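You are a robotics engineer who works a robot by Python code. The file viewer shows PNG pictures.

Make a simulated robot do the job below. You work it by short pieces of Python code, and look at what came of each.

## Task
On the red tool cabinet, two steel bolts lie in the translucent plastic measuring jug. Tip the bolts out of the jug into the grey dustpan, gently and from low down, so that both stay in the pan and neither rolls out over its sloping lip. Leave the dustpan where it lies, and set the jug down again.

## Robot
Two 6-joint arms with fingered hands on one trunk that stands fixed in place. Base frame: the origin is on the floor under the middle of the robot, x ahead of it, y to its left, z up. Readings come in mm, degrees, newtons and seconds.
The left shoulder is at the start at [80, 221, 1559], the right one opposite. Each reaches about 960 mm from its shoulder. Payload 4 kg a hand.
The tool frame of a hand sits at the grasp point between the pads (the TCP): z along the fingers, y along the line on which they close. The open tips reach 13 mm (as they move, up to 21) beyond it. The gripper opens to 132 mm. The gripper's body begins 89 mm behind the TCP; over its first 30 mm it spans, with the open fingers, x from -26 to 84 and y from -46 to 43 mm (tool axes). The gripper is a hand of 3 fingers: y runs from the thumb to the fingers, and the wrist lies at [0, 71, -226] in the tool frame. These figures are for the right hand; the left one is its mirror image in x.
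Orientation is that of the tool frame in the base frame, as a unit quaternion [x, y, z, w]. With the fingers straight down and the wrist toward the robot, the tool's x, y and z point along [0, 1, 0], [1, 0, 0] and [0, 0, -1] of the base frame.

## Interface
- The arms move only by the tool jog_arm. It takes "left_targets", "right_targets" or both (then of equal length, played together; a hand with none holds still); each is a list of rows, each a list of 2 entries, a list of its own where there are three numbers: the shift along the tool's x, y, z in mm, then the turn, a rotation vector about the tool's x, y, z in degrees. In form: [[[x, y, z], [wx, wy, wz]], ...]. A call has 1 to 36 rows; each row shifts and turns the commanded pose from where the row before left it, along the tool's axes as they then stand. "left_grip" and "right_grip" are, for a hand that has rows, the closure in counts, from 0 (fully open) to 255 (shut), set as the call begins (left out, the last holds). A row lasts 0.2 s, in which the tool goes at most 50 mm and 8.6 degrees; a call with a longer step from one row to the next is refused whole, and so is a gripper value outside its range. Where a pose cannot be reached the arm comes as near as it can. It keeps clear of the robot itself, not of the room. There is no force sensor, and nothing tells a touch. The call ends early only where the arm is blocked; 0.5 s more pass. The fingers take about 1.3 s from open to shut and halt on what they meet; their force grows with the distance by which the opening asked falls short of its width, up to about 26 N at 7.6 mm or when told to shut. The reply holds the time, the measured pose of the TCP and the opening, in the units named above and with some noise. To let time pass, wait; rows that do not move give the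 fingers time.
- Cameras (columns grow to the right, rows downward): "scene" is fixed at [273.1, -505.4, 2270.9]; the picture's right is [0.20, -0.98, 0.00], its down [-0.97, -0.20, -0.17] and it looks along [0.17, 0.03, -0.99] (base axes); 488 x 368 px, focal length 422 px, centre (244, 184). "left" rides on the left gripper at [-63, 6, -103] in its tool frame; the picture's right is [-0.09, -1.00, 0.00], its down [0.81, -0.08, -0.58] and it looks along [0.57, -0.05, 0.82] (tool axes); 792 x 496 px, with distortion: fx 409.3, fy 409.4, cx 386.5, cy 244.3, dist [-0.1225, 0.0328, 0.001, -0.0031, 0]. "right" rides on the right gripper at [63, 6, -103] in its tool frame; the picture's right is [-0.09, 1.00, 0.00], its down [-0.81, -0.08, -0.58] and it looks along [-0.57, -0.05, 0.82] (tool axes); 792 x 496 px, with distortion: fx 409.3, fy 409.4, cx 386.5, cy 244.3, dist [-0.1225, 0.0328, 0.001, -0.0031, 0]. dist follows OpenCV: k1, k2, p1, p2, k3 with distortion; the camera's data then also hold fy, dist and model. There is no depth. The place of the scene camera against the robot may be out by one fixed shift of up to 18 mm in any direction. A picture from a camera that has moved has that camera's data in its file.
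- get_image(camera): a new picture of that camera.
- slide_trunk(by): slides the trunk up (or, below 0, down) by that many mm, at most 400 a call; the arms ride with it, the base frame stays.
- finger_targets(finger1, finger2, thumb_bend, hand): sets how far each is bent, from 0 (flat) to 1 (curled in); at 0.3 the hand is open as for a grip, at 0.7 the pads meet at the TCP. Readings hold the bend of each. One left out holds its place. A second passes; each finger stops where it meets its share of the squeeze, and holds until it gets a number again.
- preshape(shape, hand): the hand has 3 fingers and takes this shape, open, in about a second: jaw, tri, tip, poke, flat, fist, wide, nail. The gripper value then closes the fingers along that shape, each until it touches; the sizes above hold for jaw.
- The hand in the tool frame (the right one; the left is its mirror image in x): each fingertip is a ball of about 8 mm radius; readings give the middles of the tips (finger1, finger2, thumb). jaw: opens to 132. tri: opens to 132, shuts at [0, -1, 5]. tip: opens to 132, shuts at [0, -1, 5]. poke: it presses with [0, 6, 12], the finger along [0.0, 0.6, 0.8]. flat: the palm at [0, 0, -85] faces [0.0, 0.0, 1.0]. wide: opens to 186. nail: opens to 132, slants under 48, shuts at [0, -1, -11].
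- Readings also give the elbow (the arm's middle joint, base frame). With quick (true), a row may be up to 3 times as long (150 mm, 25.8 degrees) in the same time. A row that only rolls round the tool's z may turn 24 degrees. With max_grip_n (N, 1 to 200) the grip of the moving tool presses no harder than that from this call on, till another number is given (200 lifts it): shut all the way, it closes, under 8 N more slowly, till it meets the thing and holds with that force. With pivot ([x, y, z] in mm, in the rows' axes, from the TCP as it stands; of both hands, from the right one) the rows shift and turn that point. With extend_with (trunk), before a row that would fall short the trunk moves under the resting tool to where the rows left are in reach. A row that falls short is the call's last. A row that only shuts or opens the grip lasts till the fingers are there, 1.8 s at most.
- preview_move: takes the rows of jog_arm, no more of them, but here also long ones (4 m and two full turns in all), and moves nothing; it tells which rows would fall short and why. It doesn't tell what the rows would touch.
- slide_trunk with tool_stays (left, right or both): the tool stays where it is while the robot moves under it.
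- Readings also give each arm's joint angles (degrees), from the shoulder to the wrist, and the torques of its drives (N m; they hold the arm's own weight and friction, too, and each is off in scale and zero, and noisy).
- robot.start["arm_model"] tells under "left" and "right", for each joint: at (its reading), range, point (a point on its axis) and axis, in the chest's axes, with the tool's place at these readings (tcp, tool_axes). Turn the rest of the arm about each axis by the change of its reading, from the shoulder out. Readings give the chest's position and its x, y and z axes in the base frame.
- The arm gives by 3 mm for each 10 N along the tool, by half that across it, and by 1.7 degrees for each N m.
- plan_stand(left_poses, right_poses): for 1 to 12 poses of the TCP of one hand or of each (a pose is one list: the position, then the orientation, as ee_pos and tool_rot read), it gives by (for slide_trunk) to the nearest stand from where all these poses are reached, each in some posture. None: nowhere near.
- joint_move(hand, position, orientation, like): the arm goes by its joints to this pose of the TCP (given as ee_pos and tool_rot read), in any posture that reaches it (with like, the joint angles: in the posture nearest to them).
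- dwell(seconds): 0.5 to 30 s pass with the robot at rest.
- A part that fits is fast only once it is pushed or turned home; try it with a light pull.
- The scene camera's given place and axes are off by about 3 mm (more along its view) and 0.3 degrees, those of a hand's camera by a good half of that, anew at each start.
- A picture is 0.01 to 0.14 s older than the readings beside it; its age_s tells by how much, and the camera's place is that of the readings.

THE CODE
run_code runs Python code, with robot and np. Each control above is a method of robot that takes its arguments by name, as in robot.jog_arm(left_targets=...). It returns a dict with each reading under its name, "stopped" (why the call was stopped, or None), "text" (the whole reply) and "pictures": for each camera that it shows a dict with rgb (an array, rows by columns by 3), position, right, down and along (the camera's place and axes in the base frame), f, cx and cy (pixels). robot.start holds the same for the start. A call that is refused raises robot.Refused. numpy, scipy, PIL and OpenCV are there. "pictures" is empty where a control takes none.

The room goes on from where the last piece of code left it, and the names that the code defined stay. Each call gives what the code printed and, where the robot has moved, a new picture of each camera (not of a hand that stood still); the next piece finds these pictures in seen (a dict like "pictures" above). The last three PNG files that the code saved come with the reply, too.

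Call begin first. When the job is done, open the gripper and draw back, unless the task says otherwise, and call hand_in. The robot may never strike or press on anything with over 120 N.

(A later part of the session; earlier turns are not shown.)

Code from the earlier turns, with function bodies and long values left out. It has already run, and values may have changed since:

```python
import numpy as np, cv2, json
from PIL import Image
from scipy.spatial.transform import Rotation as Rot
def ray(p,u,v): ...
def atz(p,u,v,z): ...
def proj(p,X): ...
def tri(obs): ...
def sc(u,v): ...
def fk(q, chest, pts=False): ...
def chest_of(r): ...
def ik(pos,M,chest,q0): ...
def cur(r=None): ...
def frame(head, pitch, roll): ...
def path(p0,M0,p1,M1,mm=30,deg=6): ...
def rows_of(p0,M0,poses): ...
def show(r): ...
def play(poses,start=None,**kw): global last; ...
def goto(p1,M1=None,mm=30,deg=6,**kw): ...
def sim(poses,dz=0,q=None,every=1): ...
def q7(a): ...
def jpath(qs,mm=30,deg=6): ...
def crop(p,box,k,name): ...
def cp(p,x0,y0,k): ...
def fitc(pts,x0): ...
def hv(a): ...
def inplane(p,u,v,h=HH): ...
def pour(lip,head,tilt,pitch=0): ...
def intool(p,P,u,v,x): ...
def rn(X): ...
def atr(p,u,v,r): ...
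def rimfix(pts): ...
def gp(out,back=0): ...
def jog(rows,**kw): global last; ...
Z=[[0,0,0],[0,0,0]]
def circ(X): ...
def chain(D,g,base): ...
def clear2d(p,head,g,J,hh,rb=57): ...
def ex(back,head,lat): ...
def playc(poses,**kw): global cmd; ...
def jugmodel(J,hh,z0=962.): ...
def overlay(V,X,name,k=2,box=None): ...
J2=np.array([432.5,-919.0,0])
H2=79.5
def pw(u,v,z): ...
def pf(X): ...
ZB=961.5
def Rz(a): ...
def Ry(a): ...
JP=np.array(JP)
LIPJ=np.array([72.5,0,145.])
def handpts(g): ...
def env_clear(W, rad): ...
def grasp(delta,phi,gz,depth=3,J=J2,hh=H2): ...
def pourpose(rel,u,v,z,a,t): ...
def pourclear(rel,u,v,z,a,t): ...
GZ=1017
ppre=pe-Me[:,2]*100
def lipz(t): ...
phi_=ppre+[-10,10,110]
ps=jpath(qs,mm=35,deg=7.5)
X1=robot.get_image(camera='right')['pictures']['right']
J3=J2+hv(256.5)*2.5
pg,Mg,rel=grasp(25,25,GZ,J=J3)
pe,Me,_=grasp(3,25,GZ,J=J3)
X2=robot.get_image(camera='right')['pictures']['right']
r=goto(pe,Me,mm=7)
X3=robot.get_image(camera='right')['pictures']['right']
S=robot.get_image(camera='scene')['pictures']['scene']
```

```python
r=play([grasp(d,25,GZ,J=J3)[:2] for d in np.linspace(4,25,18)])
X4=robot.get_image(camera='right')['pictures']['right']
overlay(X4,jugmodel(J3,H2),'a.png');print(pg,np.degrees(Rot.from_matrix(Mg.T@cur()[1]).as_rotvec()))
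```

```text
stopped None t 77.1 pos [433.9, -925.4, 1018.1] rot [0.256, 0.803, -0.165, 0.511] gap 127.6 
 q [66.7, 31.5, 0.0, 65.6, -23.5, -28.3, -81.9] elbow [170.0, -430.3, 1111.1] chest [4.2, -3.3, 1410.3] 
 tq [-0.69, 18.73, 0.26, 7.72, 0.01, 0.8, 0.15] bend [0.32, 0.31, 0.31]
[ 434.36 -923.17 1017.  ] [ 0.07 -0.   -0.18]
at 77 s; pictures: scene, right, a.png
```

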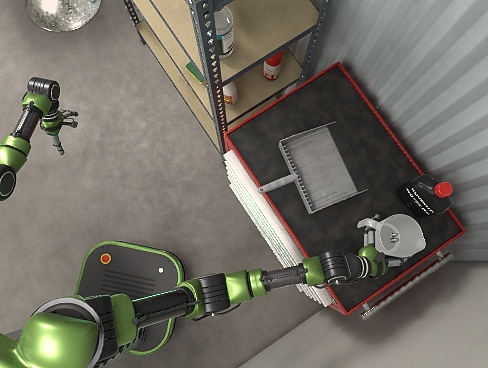

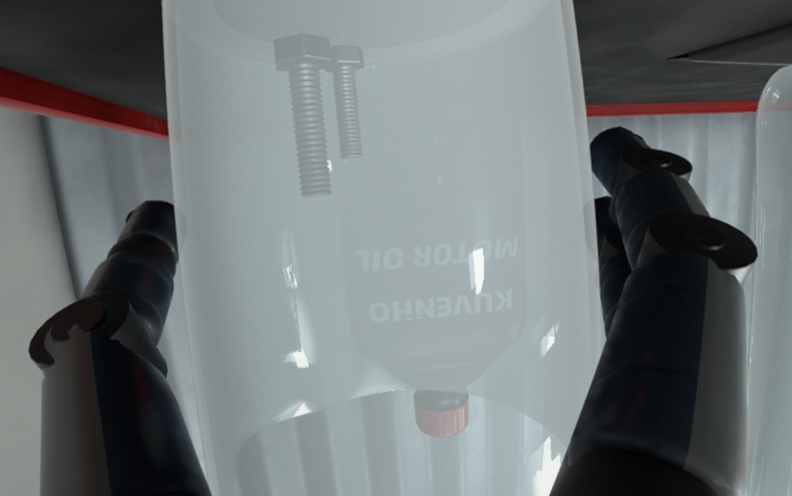

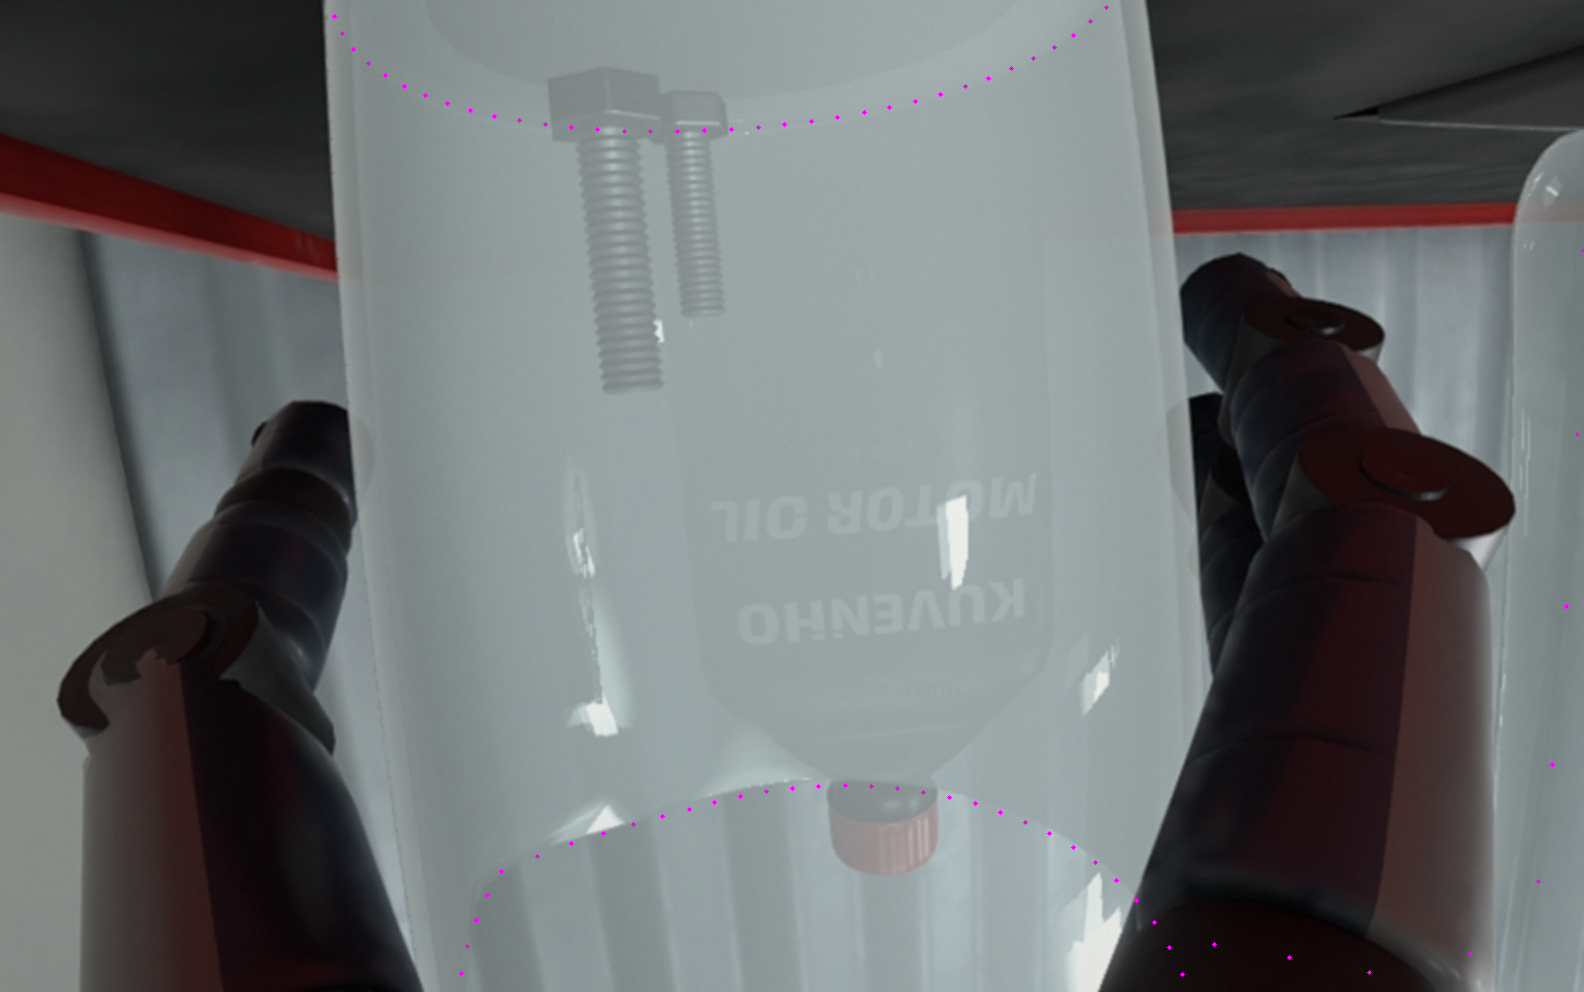

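```python
r=jog([[[0,1.8,0],[0,0,0]],Z])
r=jog([Z,Z,Z],right_grip=255,max_grip_n=6);print(r['right_fingertips'])
X5=robot.get_image(camera='right')['pictures']['right']
r=jog([Z]*5,right_grip=255,max_grip_n=200);print(r['right_fingertips'])
X6=robot.get_image(camera='right')['pictures']['right'];PX6=cur()
overlay(X6,jugmodel(J3,H2),'a.png')
```

```text
stopped None t 77.7 pos [434.4, -923.4, 1017.5] rot [0.257, 0.803, -0.164, 0.512] gap 127.6 
 q [66.6, 31.5, 0.0, 65.7, -23.8, -28.4, -81.7] elbow [168.3, -428.2, 1111.2] chest [4.1, -3.4, 1410.3] 
 tq [-0.33, 18.71, 0.19, 7.89, -0.04, 0.92, 0.14] bend [0.32, 0.31, 0.31]
stopped None t 79.5 pos [434.4, -923.5, 1017.3] rot [0.257, 0.803, -0.164, 0.512] gap 103.6 
 q [66.6, 31.5, 0.0, 65.7, -23.8, -28.4, -81.7] elbow [168.3, -428.2, 1111.2] chest [4.1, -3.6, 1410.3] 
 tq [-0.41, 19.58, 0.46, 7.96, 0.19, 0.95, 0.05] bend [0.38, 0.38, 0.39]
[[12.0, 60.9, 5.4], [-12.6, 59.3, 4.5], [-0.3, -60.9, 3.8]]
stopped None t 80.6 pos [434.5, -923.6, 1017.1] rot [0.257, 0.803, -0.164, 0.512] gap 102.0 
 q [66.6, 31.5, 0.0, 65.7, -23.7, -28.4, -81.6] elbow [168.3, -428.2, 1111.2] chest [4.1, -3.7, 1410.3] 
 tq [-0.26, 19.86, 0.53, 7.89, 0.16, 1.0, 0.11] bend [0.39, 0.39, 0.4]
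[[12.4, 60.2, 6.0], [-12.0, 59.0, 4.8], [-0.7, -59.8, 4.6]]
at 81 s; pictures: scene, right, a.png
```

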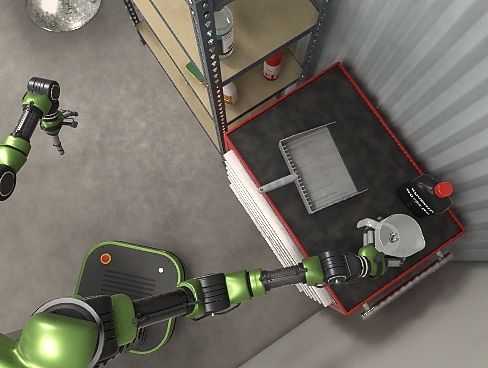

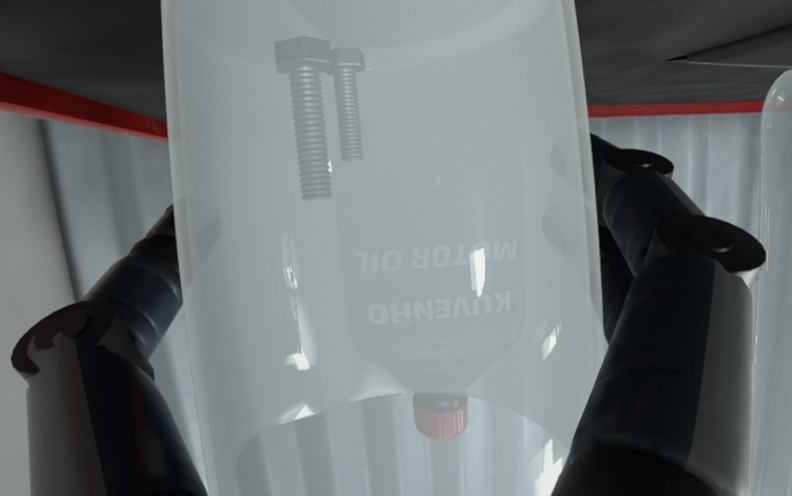

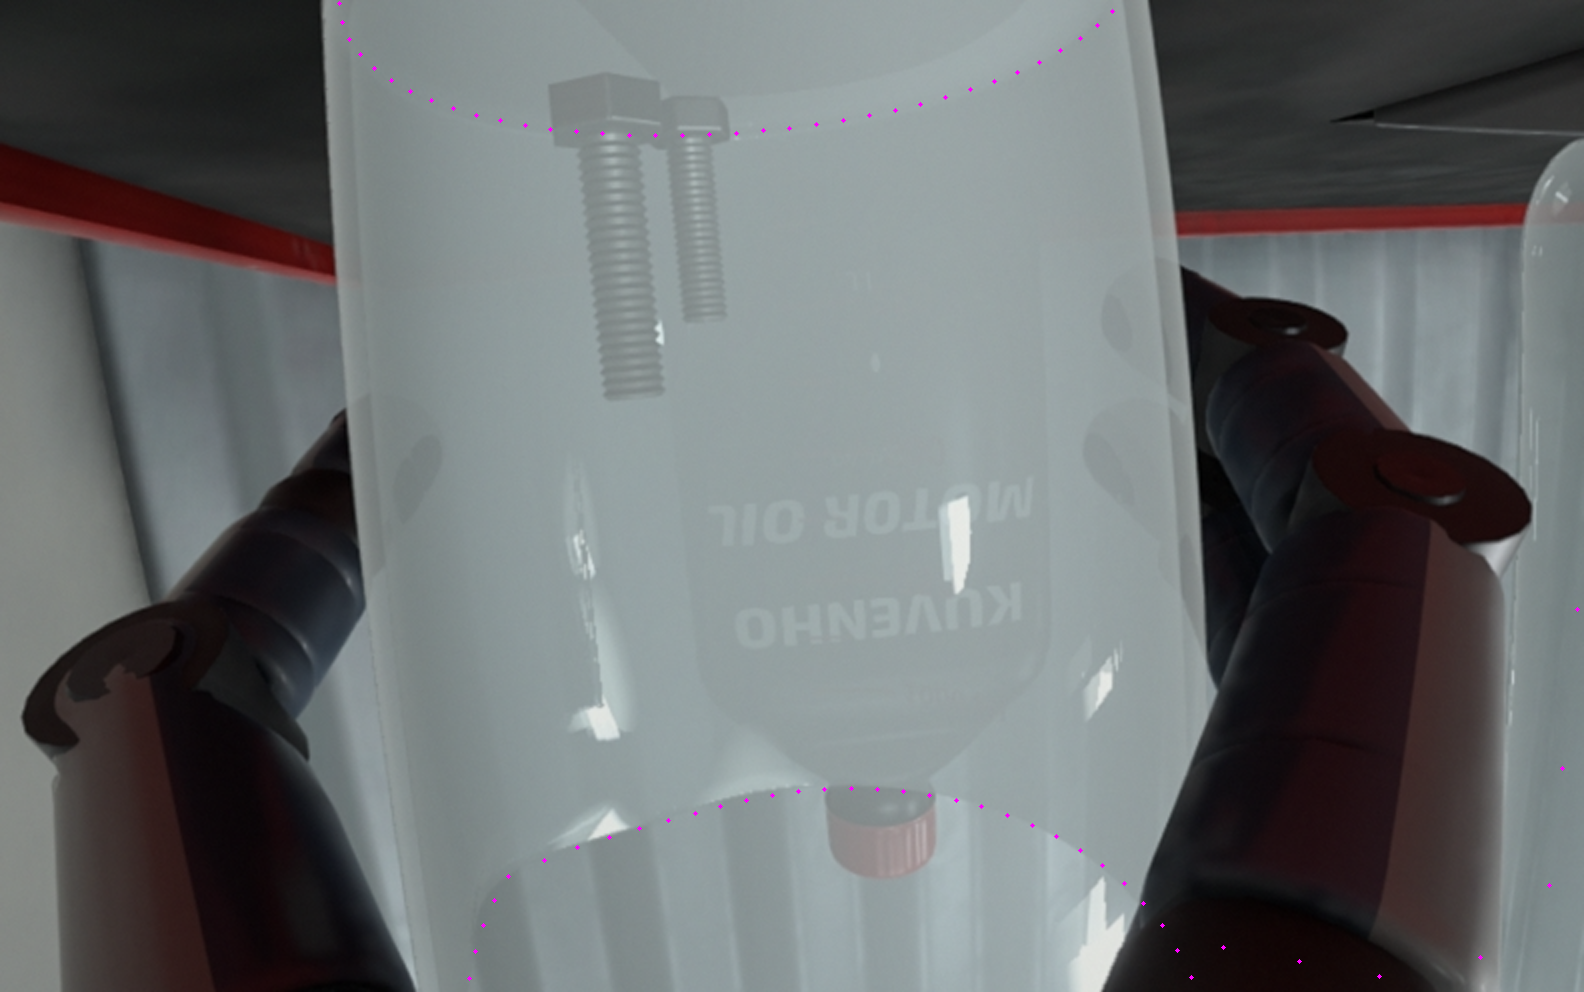

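```python
K0=Rz(H2+180);o0=J3+[0,0,ZB]
rel=(K0.T@(PX6[0]-o0),K0.T@PX6[1])
JM=(jugmodel(J3,H2)-PX6[0])@PX6[1]   # jug model in tool frame
def look(name='a.png',extra=None):
    V=robot.get_image(camera='right')['pictures']['right'];p,M=cur()
    X=JM@M.T+p
    if extra is not None: X=np.vstack([X,extra])
    X=X[(X-V['position'])@V['along']>0.55*np.linalg.norm(X-V['position'],axis=1)]
    overlay(V,X,name);return V
r=goto(cur()[0]+[0,0,15],mm=2.5);print(r['right_fingertips'])
last=robot.dwell(seconds=1.5)
X7=look()
```

```text
stopped None t 82.2 pos [435.9, -923.2, 1032.7] rot [0.257, 0.803, -0.164, 0.512] gap 102.0 
 q [66.5, 31.5, 0.0, 68.2, -22.2, -30.8, -83.5] elbow [172.0, -432.6, 1112.0] chest [4.3, -3.8, 1410.3] 
 tq [0.18, 21.25, 0.2, 9.13, 0.21, 1.23, 0.25] bend [0.39, 0.39, 0.4]
[[12.4, 60.2, 6.0], [-12.0, 59.0, 4.8], [-0.7, -59.8, 4.6]]
at 84 s; pictures: scene, right, a.png
```

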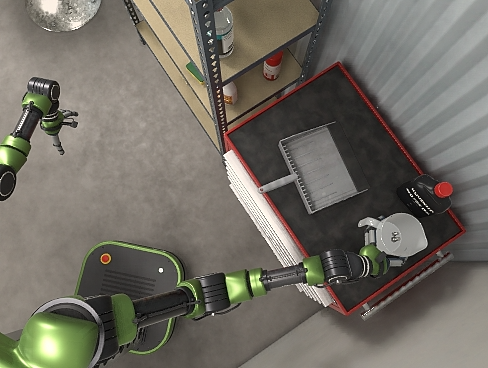

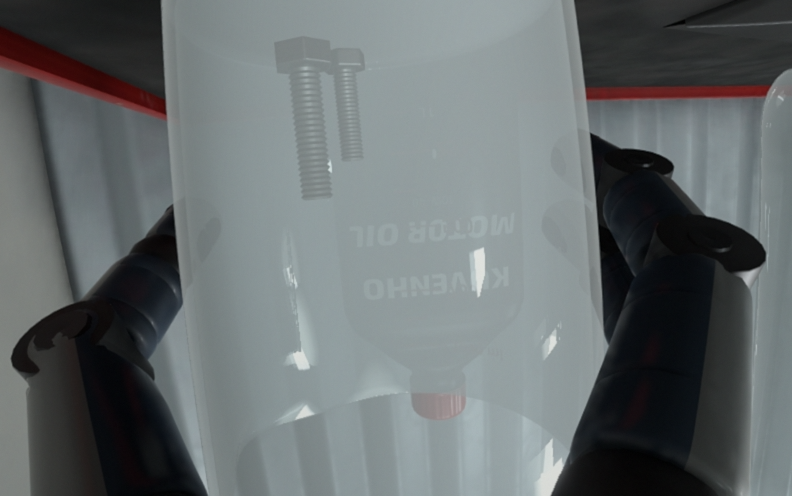

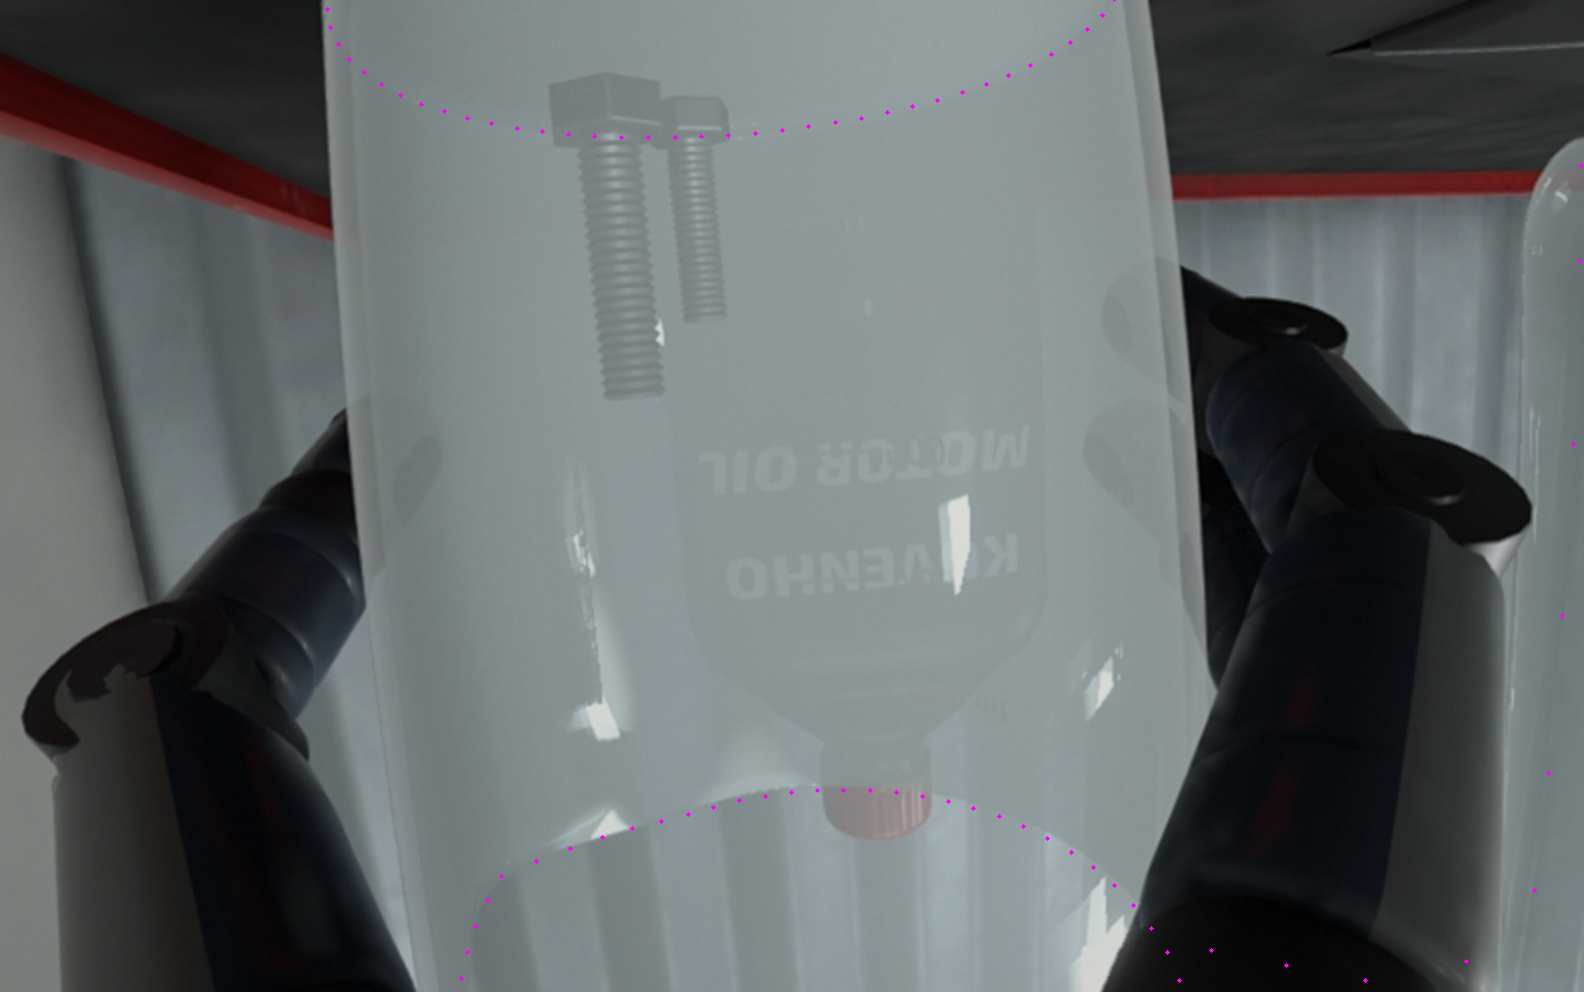

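```python
def tp(p,a,t): return np.array(p,float),Rz(a)@Ry(t)@rel[1]
def jugof(p,M):
    K=M@rel[1].T;return p-K@rel[0],K
HP=handpts(104)
def rep(p,M):
    o,K=jugof(p,M);W=JP[:,:3]@K.T+o
    cj=env_clear(W,JP[:,3]);chh=env_clear(HP[:,:3]@M.T+p,HP[:,3])
    return 'lip',pf(o+K@LIPJ).round(1),'tilt %.1f'%np.degrees(np.arccos(K[2,2])),'jug',{k:round(v) for k,v in cj.items()},'hand',round(min(chh.values())),'bottle',np.hypot(*(W-[570,-990,0])[:,:2].T).min().round()
p0,M0=cur()
WP=[tp([435,-920,1110],259.5,0),tp([485,-810,1120],245,5),tp([600,-710,1120],225,30),pourpose(rel,-5,82,1085,203,60)[:2]]
ps=[];a=(p0,M0)
for w in WP: ps+=path(*a,*w,mm=15,deg=3);a=w
print(len(ps));sim(ps,every=4)
for p,M in ps[3::4]+ps[-1:]:print(*rep(p,M))
```

```text
39
0 [ 436. -923. 1046.] q [ 66.  32.  70. -22. -33. -84.] err 0.0 elb [ 172. -433. 1110.] wr [ 310. -746. 1141.]
4 [ 435. -921. 1097.] q [ 66.  33.  77. -18. -40. -89.] err 0.0 elb [ 174. -438. 1114.] wr [ 310. -744. 1192.]
8 [ 452. -883. 1113.] q [ 61.  29.  86. -27. -50. -80.] err 0.0 elb [ 184. -414. 1102.] wr [ 341. -700. 1212.]
12 [ 474. -834. 1118.] q [ 54.  26.  93. -37. -61. -70.] err 0.0 elb [ 196. -386. 1090.] wr [ 383. -643. 1223.]
16 [ 506. -792. 1120.] q [ 47.  27.  94. -43. -74. -61.] err 0.0 elb [ 218. -372. 1093.] wr [ 432. -600. 1237.]
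20 [ 548. -755. 1120.] q [ 41.  31.  91. -44. -87. -50.] err 0.0 elb [ 250. -370. 1107.] wr [ 486. -572. 1255.]
24 [ 590. -719. 1120.] q [ 35.  35.  86. -43. -97. -39.] err 0.0 elb [ 282. -367. 1127.] wr [ 536. -547. 1273.]
28 [ 625. -694. 1116.] q [  32.   39.   81.  -38. -102.  -26.] err 0.0 elb [ 304. -365. 1143.] wr [ 572. -532. 1279.]
32 [ 659. -674. 1110.] q [  30.   42.   75.  -32. -104.  -12.] err 0.0 elb [ 322. -362. 1157.] wr [ 602. -520. 1281.]
36 [ 693. -653. 1104.] q [  27.   45.   70.  -25. -103.    1.] err 0.0 elb [ 339. -358. 1172.] wr [ 629. -508. 1280.]
38 [ 710. -642. 1102.] q [  26.   47.   66.  -21. -102.    8.] err 0.0 elb [ 347. -356. 1180.] wr [ 642. -502. 1280.]
lip [-328.8  234.8 1173.7] tilt 0.0 jug {'back': 138, 'left': 328, 'right': 102, 'handle': 223, 'floor': 64} hand 81 bottle 95.0
lip [-309.7  217.6 1200.2] tilt 1.1 jug {'back': 127, 'left': 308, 'right': 104, 'handle': 202, 'floor': 91} hand 109 bottle 99.0
lip [-271.8  184.6 1201.8] tilt 3.3 jug {'back': 103, 'left': 259, 'right': 81, 'handle': 155, 'floor': 93} hand 107 bottle 117.0
lip [-233.4  156.5 1199.7] tilt 7.3 jug {'back': 81, 'left': 211, 'right': 64, 'handle': 118, 'floor': 94} hand 82 bottle 140.0
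lip [-193.6  143.5 1185.8] tilt 16.4 jug {'back': 72, 'left': 171, 'right': 55, 'handle': 97, 'floor': 88} hand 81 bottle 156.0
lip [-150.7  128.  1170.2] tilt 25.5 jug {'back': 67, 'left': 137, 'right': 69, 'handle': 71, 'floor': 84} hand 83 bottle 181.0
lip [-112.   113.9 1150.5] tilt 34.6 jug {'back': 64, 'left': 106, 'right': 112, 'handle': 63, 'floor': 79} hand 87 bottle 206.0
lip [ -77.   102.5 1126.9] tilt 43.9 jug {'back': 63, 'left': 75, 'right': 136, 'handle': 76, 'floor': 73} hand 74 bottle 229.0
lip [ -37.5   90.7 1102.8] tilt 53.1 jug {'back': 66, 'left': 42, 'right': 133, 'handle': 92, 'floor': 69} hand 65 bottle 255.0
lip [  -5.   82. 1085.] tilt 60.0 jug {'back': 72, 'left': 36, 'right': 143, 'handle': 93, 'floor': 67} hand 50 bottle 277.0
at 84 s; pictures: none, as the robot has not moved
```

```python
r=play(ps);print(r['right_fingertips'],*rep(*cur()))
PM=[pw(u,0,1009) for u in np.arange(-122,123,17.4)]+[pw(u,168,966) for u in np.arange(-122,123,17.4)]+[pw(sg*122,v,np.interp(v,[55,200],[1009,966])) for v in np.arange(0,201,20) for sg in(-1,1)]
X8=look(extra=np.array(PM))
```

```text
stopped None t 92.4 pos [708.8, -643.4, 1102.1] rot [0.777, 0.41, 0.057, 0.475] gap 101.8 
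 q [26.7, 46.2, 0.0, 67.9, -21.1, -102.6, 7.8] elbow [344.0, -356.0, 1176.1] chest [4.5, -2.2, 1410.3] 
 tq [0.05, 23.01, 0.52, 8.33, -0.35, 0.77, 0.13] bend [0.39, 0.39, 0.4]
[[12.0, 59.6, 6.0], [-12.0, 59.0, 4.8], [-0.7, -59.8, 4.6]] lip [  -6.2   82.  1085.6] tilt 59.9 jug {'back': 72, 'left': 37, 'right': 142, 'handle': 93, 'floor': 68} hand 52 bottle 276.0
at 92 s; pictures: scene, right, a.png
```

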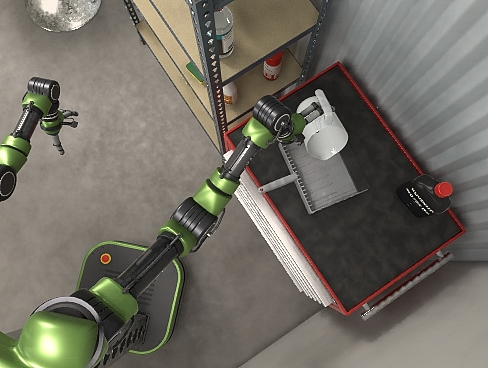

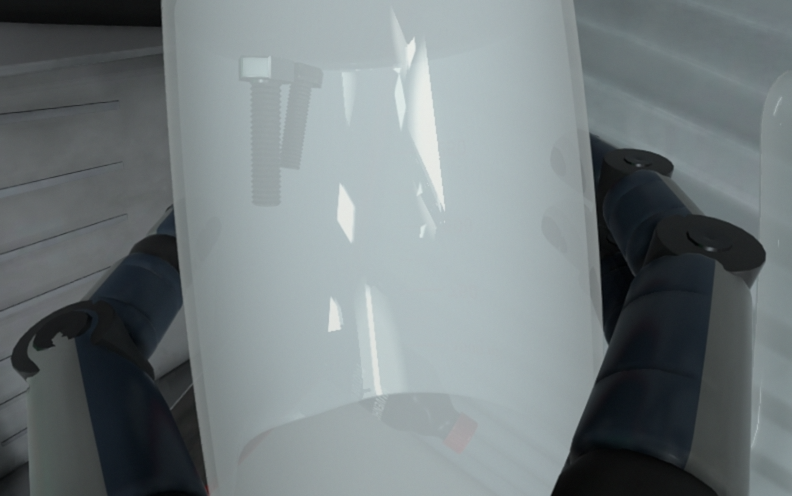

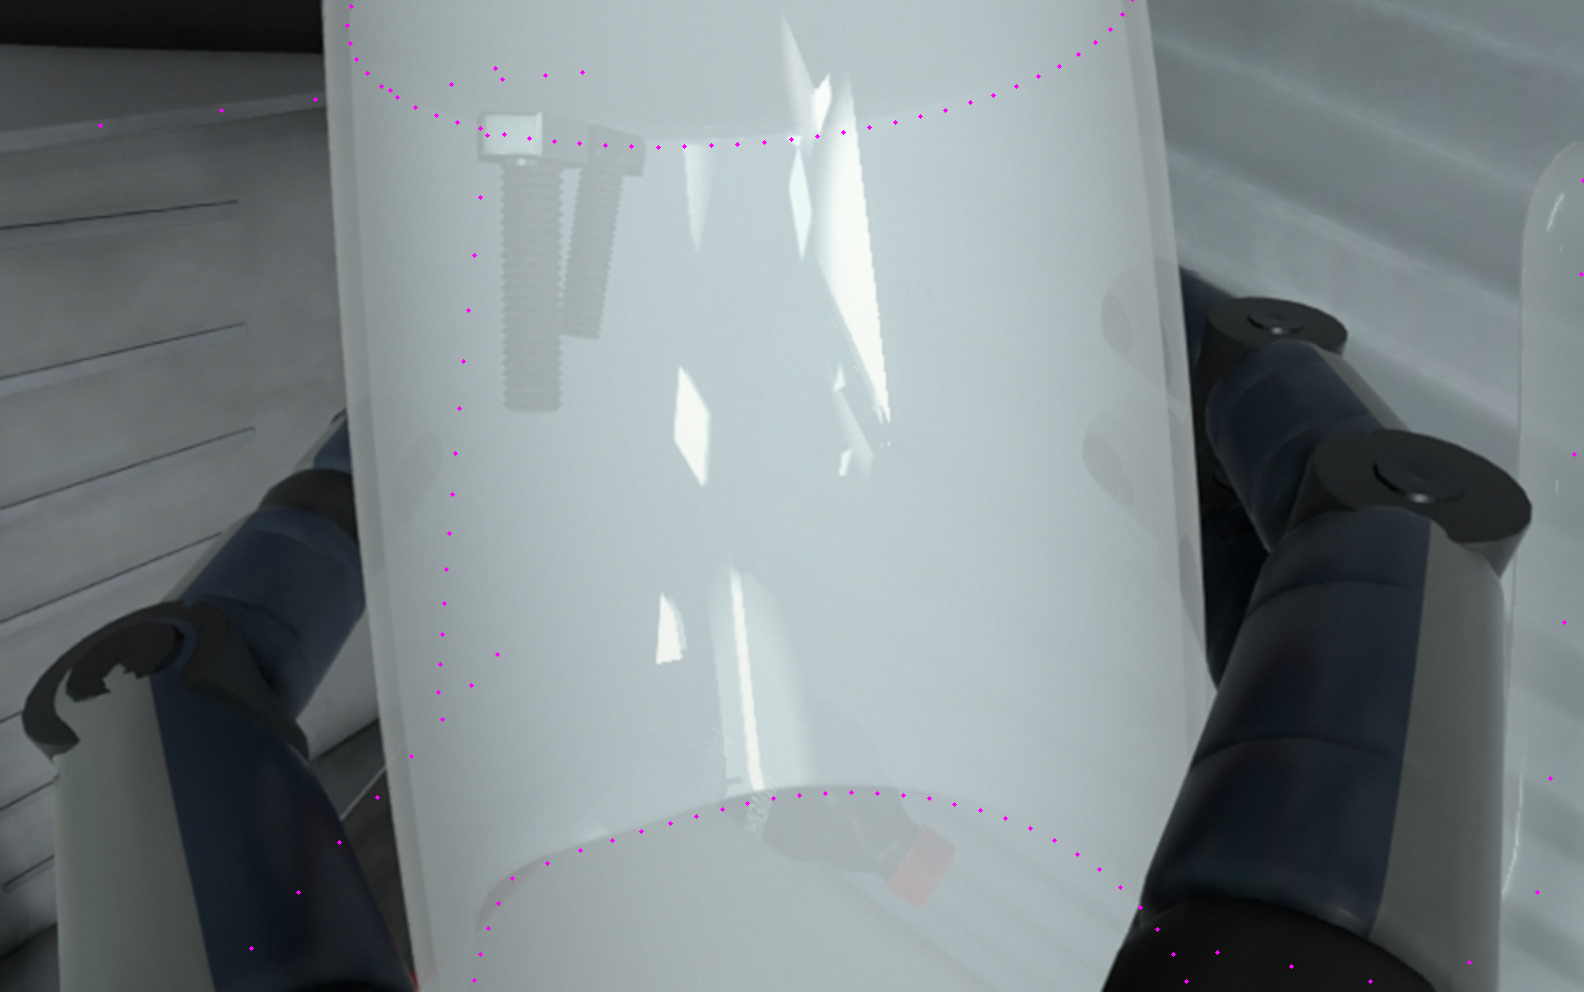

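```python
U,Vv,Aa=-8,83,200
def lz(t): return np.interp(t,[60,70,80,88,92,97,102,135],[1085,1048,1020,999,989,979,975,975])
ps=[pourpose(rel,U,Vv,lz(t),Aa,t)[:2] for t in np.arange(62,88.1,1.3)]
for p,M in ps[::4]+ps[-1:]:print(*rep(p,M))
r=play(ps);print(r['right_fingertips'],*rep(*cur()))
X9=look(extra=np.array(PM))
S=robot.get_image(camera='scene')['pictures']['scene']
crop(S,(245,100,385,230),7,'b.png')
```

```text
lip [  -8.    83.  1077.6] tilt 62.0 jug {'back': 76, 'left': 36, 'right': 136, 'handle': 89, 'floor': 65} hand 50 bottle 270.0
lip [  -8.    83.  1058.4] tilt 67.2 jug {'back': 72, 'left': 31, 'right': 126, 'handle': 76, 'floor': 58} hand 40 bottle 268.0
lip [  -8.    83.  1041.3] tilt 72.4 jug {'back': 65, 'left': 27, 'right': 118, 'handle': 64, 'floor': 54} hand 33 bottle 265.0
lip [  -8.    83.  1026.7] tilt 77.6 jug {'back': 55, 'left': 25, 'right': 114, 'handle': 54, 'floor': 53} hand 29 bottle 262.0
lip [  -8.    83.  1012.7] tilt 82.8 jug {'back': 44, 'left': 23, 'right': 111, 'handle': 44, 'floor': 50} hand 26 bottle 258.0
lip [ -8.  83. 999.] tilt 88.0 jug {'back': 35, 'left': 21, 'right': 107, 'handle': 36, 'floor': 36} hand 23 bottle 255.0
lip [ -8.  83. 999.] tilt 88.0 jug {'back': 35, 'left': 21, 'right': 107, 'handle': 36, 'floor': 36} hand 23 bottle 255.0
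stopped None t 97.0 pos [691.6, -656.0, 1065.9] rot [0.791, 0.267, 0.255, 0.487] gap 101.8 
 q [34.2, 33.5, 0.0, 80.2, 1.5, -85.9, 15.3] elbow [276.5, -356.6, 1118.1] chest [4.6, -1.7, 1409.6] 
 tq [0.3, 20.05, 0.03, 8.35, 0.13, 1.04, -0.1] bend [0.39, 0.39, 0.4]
[[12.0, 59.6, 6.0], [-12.0, 59.0, 4.8], [-0.7, -59.8, 4.6]] lip [ -5.9  82.7 998.4] tilt 87.9 jug {'back': 34, 'left': 20, 'right': 109, 'handle': 35, 'floor': 35} hand 22 bottle 257.0
at 97 s; pictures: scene, right, a.png, b.png
```

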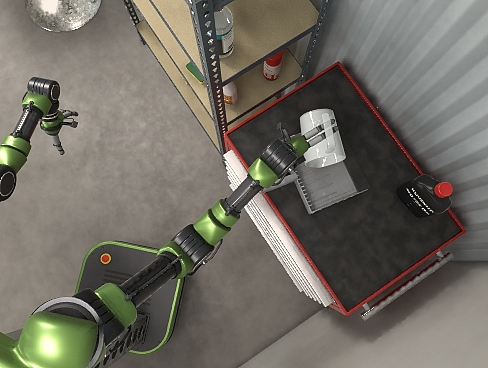

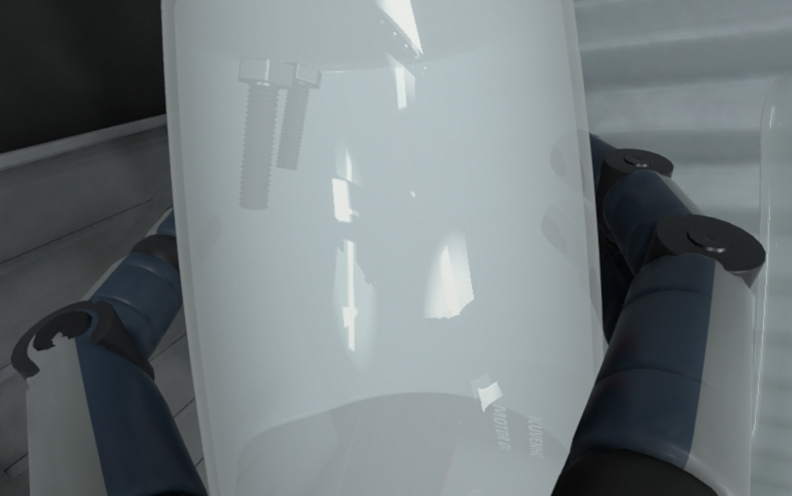

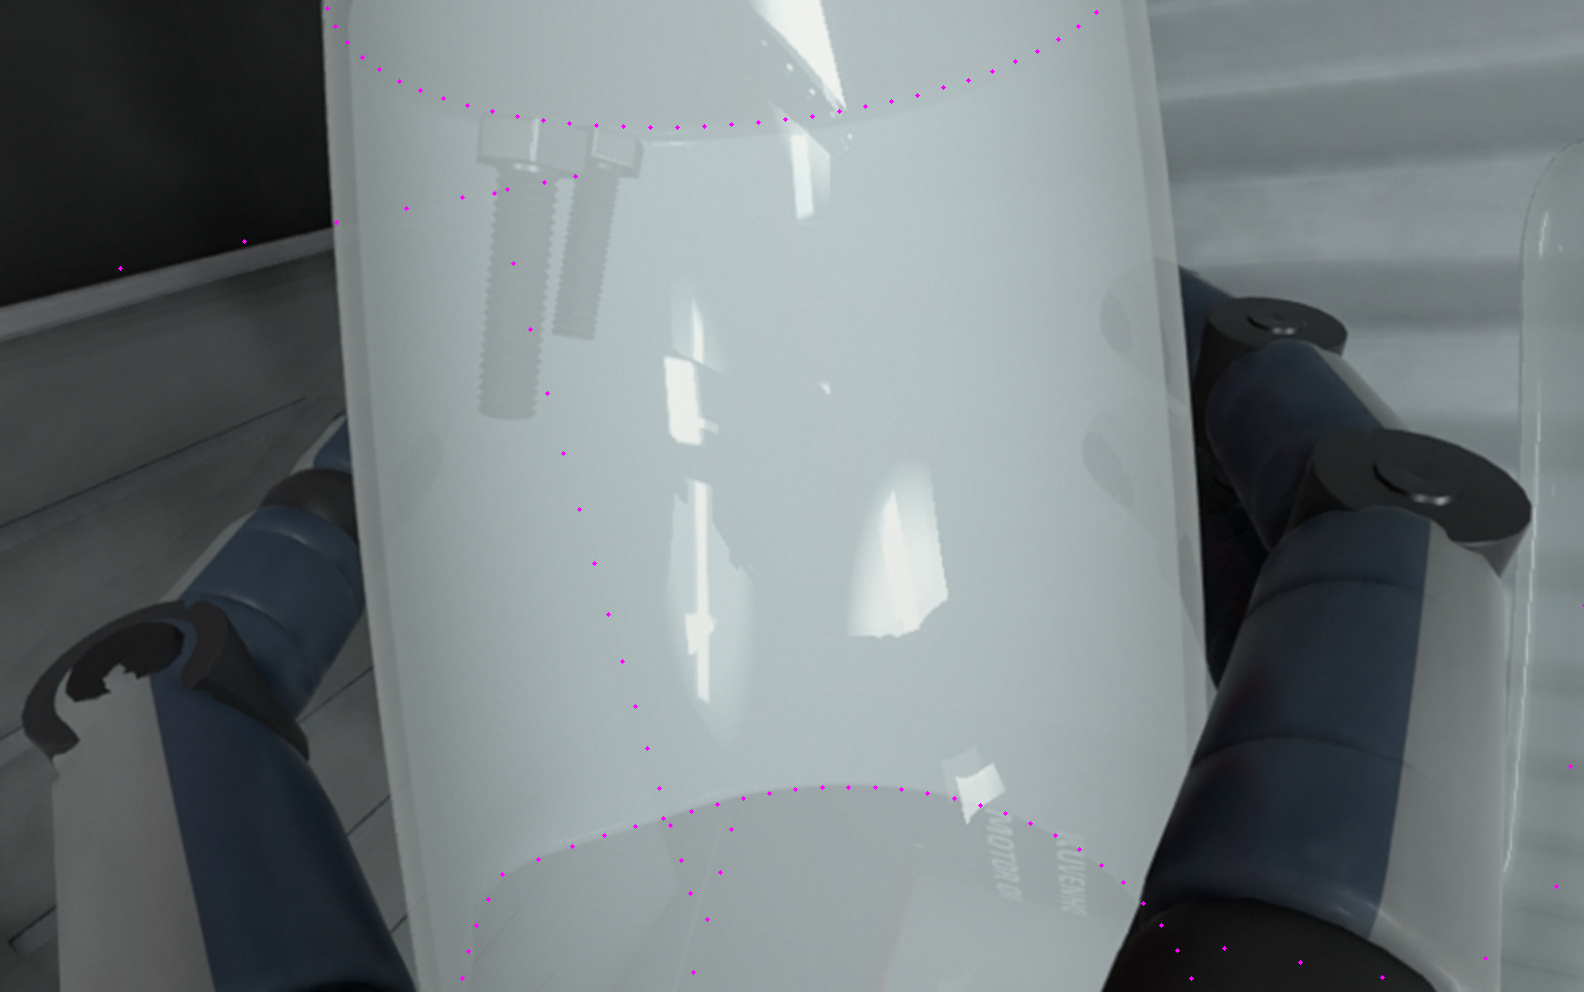

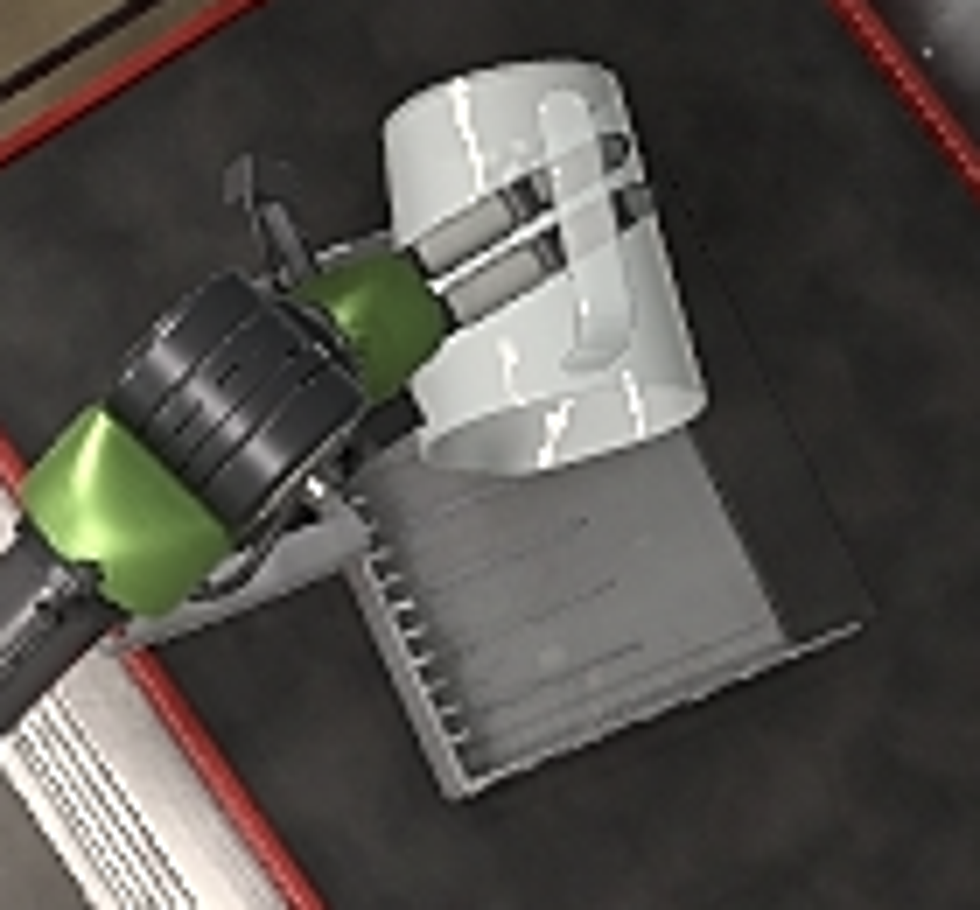

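```python
U=-13
def lz(t): return np.interp(t,[88,92,96,100,135],[997,985,976,974,974])
ps=[pourpose(rel,U+4*max(0,(92-t)/4),Vv,lz(t),Aa,t)[:2] for t in np.arange(88.5,97.1,0.5)]
for p,M in ps[::4]+ps[-1:]:print(*rep(p,M))
r=play(ps);cmd=ps[-1];print(r['right_fingertips'],*rep(*cur()))
X10=look(extra=np.array(PM))
S=robot.get_image(camera='scene')['pictures']['scene']
crop(S,(245,100,385,230),7,'b.png')
```

```text
lip [ -9.5  83.  995.5] tilt 88.5 jug {'back': 33, 'left': 19, 'right': 105, 'handle': 34, 'floor': 32} hand 22 bottle 253.0
lip [-11.5  83.  989.5] tilt 90.5 jug {'back': 29, 'left': 18, 'right': 101, 'handle': 31, 'floor': 26} hand 20 bottle 251.0
lip [-13.   83.  983.9] tilt 92.5 jug {'back': 26, 'left': 17, 'right': 98, 'handle': 28, 'floor': 21} hand 17 bottle 248.0
lip [-13.   83.  979.4] tilt 94.5 jug {'back': 23, 'left': 17, 'right': 96, 'handle': 26, 'floor': 16} hand 16 bottle 247.0
lip [-13.   83.  975.8] tilt 96.5 jug {'back': 21, 'left': 18, 'right': 94, 'handle': 24, 'floor': 13} hand 15 bottle 246.0
lip [-13.   83.  975.5] tilt 97.0 jug {'back': 20, 'left': 19, 'right': 94, 'handle': 24, 'floor': 12} hand 15 bottle 245.0
stopped None t 101.0 pos [675.1, -666.2, 1056.8] rot [0.785, 0.225, 0.322, 0.48] gap 101.8 
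 q [38.0, 29.3, 0.0, 83.2, 10.4, -80.1, 13.9] elbow [253.1, -354.0, 1099.9] chest [4.5, -1.6, 1409.6] 
 tq [0.4, 19.09, 0.27, 8.77, 0.26, 1.19, -0.03] bend [0.39, 0.39, 0.4]
[[12.0, 59.6, 6.0], [-12.0, 59.0, 4.8], [-0.7, -59.8, 4.6]] lip [-13.7  84.7 975.6] tilt 97.0 jug {'back': 22, 'left': 20, 'right': 93, 'handle': 26, 'floor': 12} hand 16 bottle 243.0
at 101 s; pictures: scene, right, a.png, b.png
```

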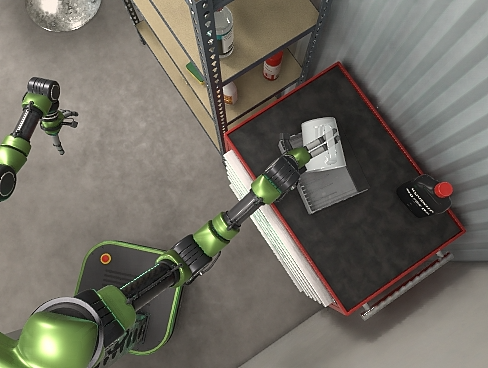

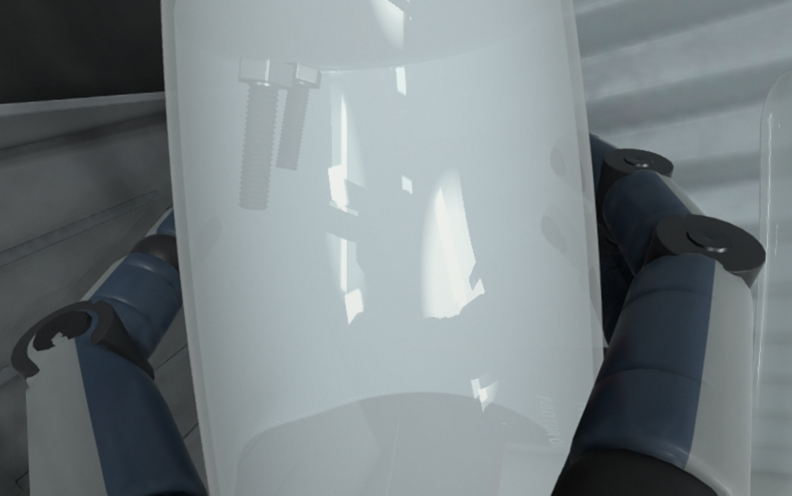

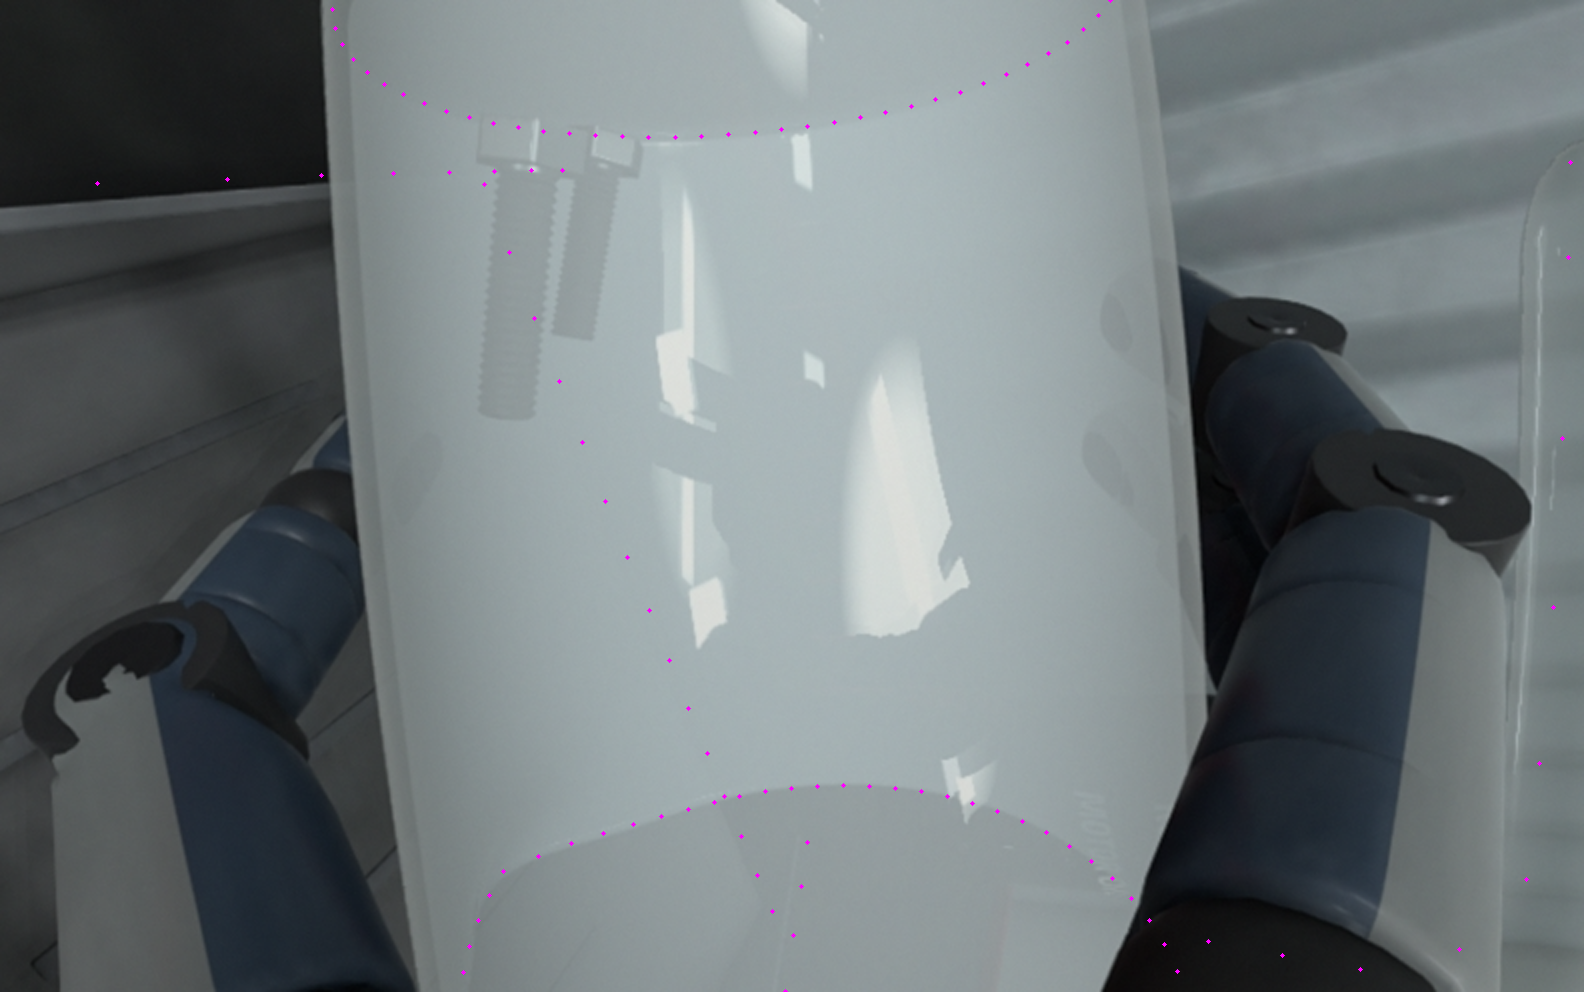

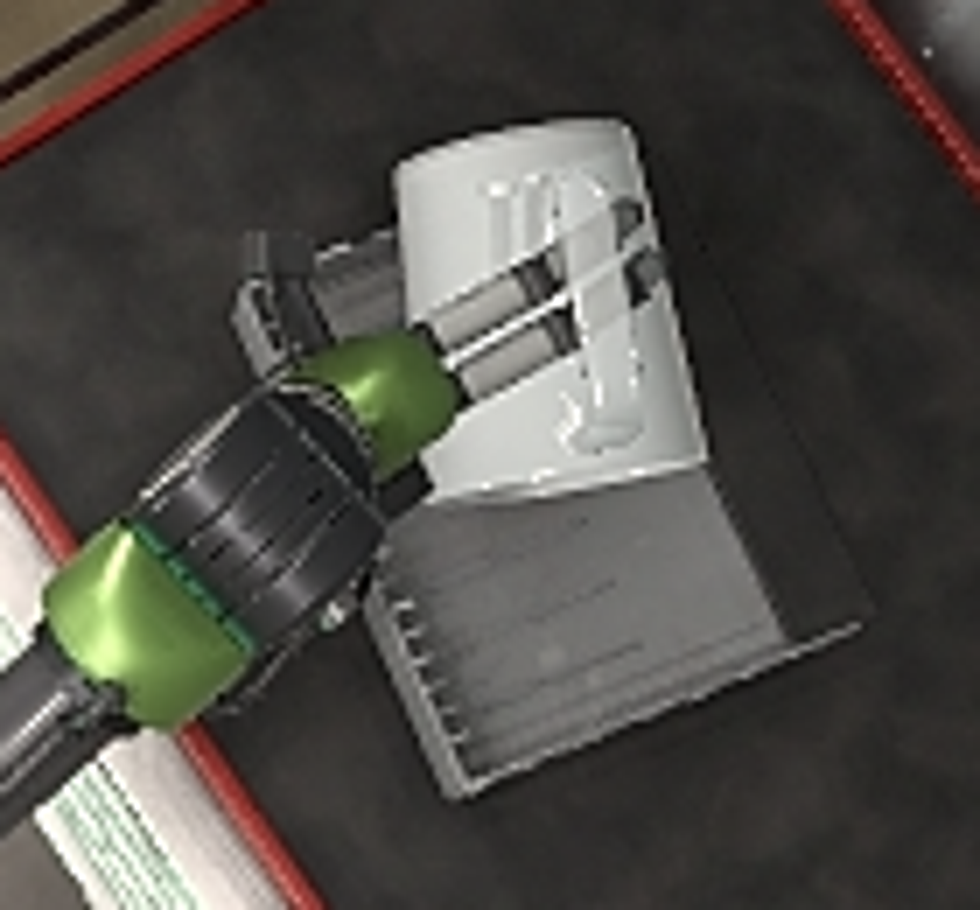

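```python
def patch(V):
    g=cv2.GaussianBlur(cv2.cvtColor(V['rgb'],cv2.COLOR_RGB2GRAY).astype(np.float32),(0,0),1.2)[50:215,232:322]
    return g-cv2.GaussianBlur(g,(0,0),8)
ref=patch(X10);T=97;frames=[]
def step_to(t0,t1,u=-10,v=80,z=974):
    global last,cmd
    ps=[pourpose(rel,u,v,z,Aa,t)[:2] for t in np.linspace(t0,t1,5)[1:]]
    last=robot.jog_arm(right_targets=rows_of(*cmd,ps));cmd=ps[-1]
    return robot.get_image(camera='right')['pictures']['right']
while T<108:
    V=step_to(T,T+1);T+=1;frames.append(V)
    c=np.corrcoef(ref.ravel(),patch(V).ravel())[0,1];print(T,round(c,2),last['stopped'],rep(*cur())[:3])
    if c<0.75 or last['stopped']:break
    ref=patch(V)
Image.fromarray(np.hstack([f['rgb'][:,150:450] for f in frames[-4:]])).save('a.png')
S=robot.get_image(camera='scene')['pictures']['scene']
crop(S,(245,100,385,230),7,'b.png')
```

```text
98 1.0 None ('lip', array([-11.1,  81.3, 973.4]), 'tilt 98.2')
99 1.0 None ('lip', array([-10.2,  81.2, 972.3]), 'tilt 99.0')
100 1.0 None ('lip', array([-11.9,  82.2, 974.8]), 'tilt 99.9')
101 1.0 None ('lip', array([-10.4,  80.7, 973.4]), 'tilt 101.2')
102 0.09 None ('lip', array([-11.1,  81. , 974.2]), 'tilt 102.1')
at 106 s; pictures: scene, right, a.png, b.png
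```

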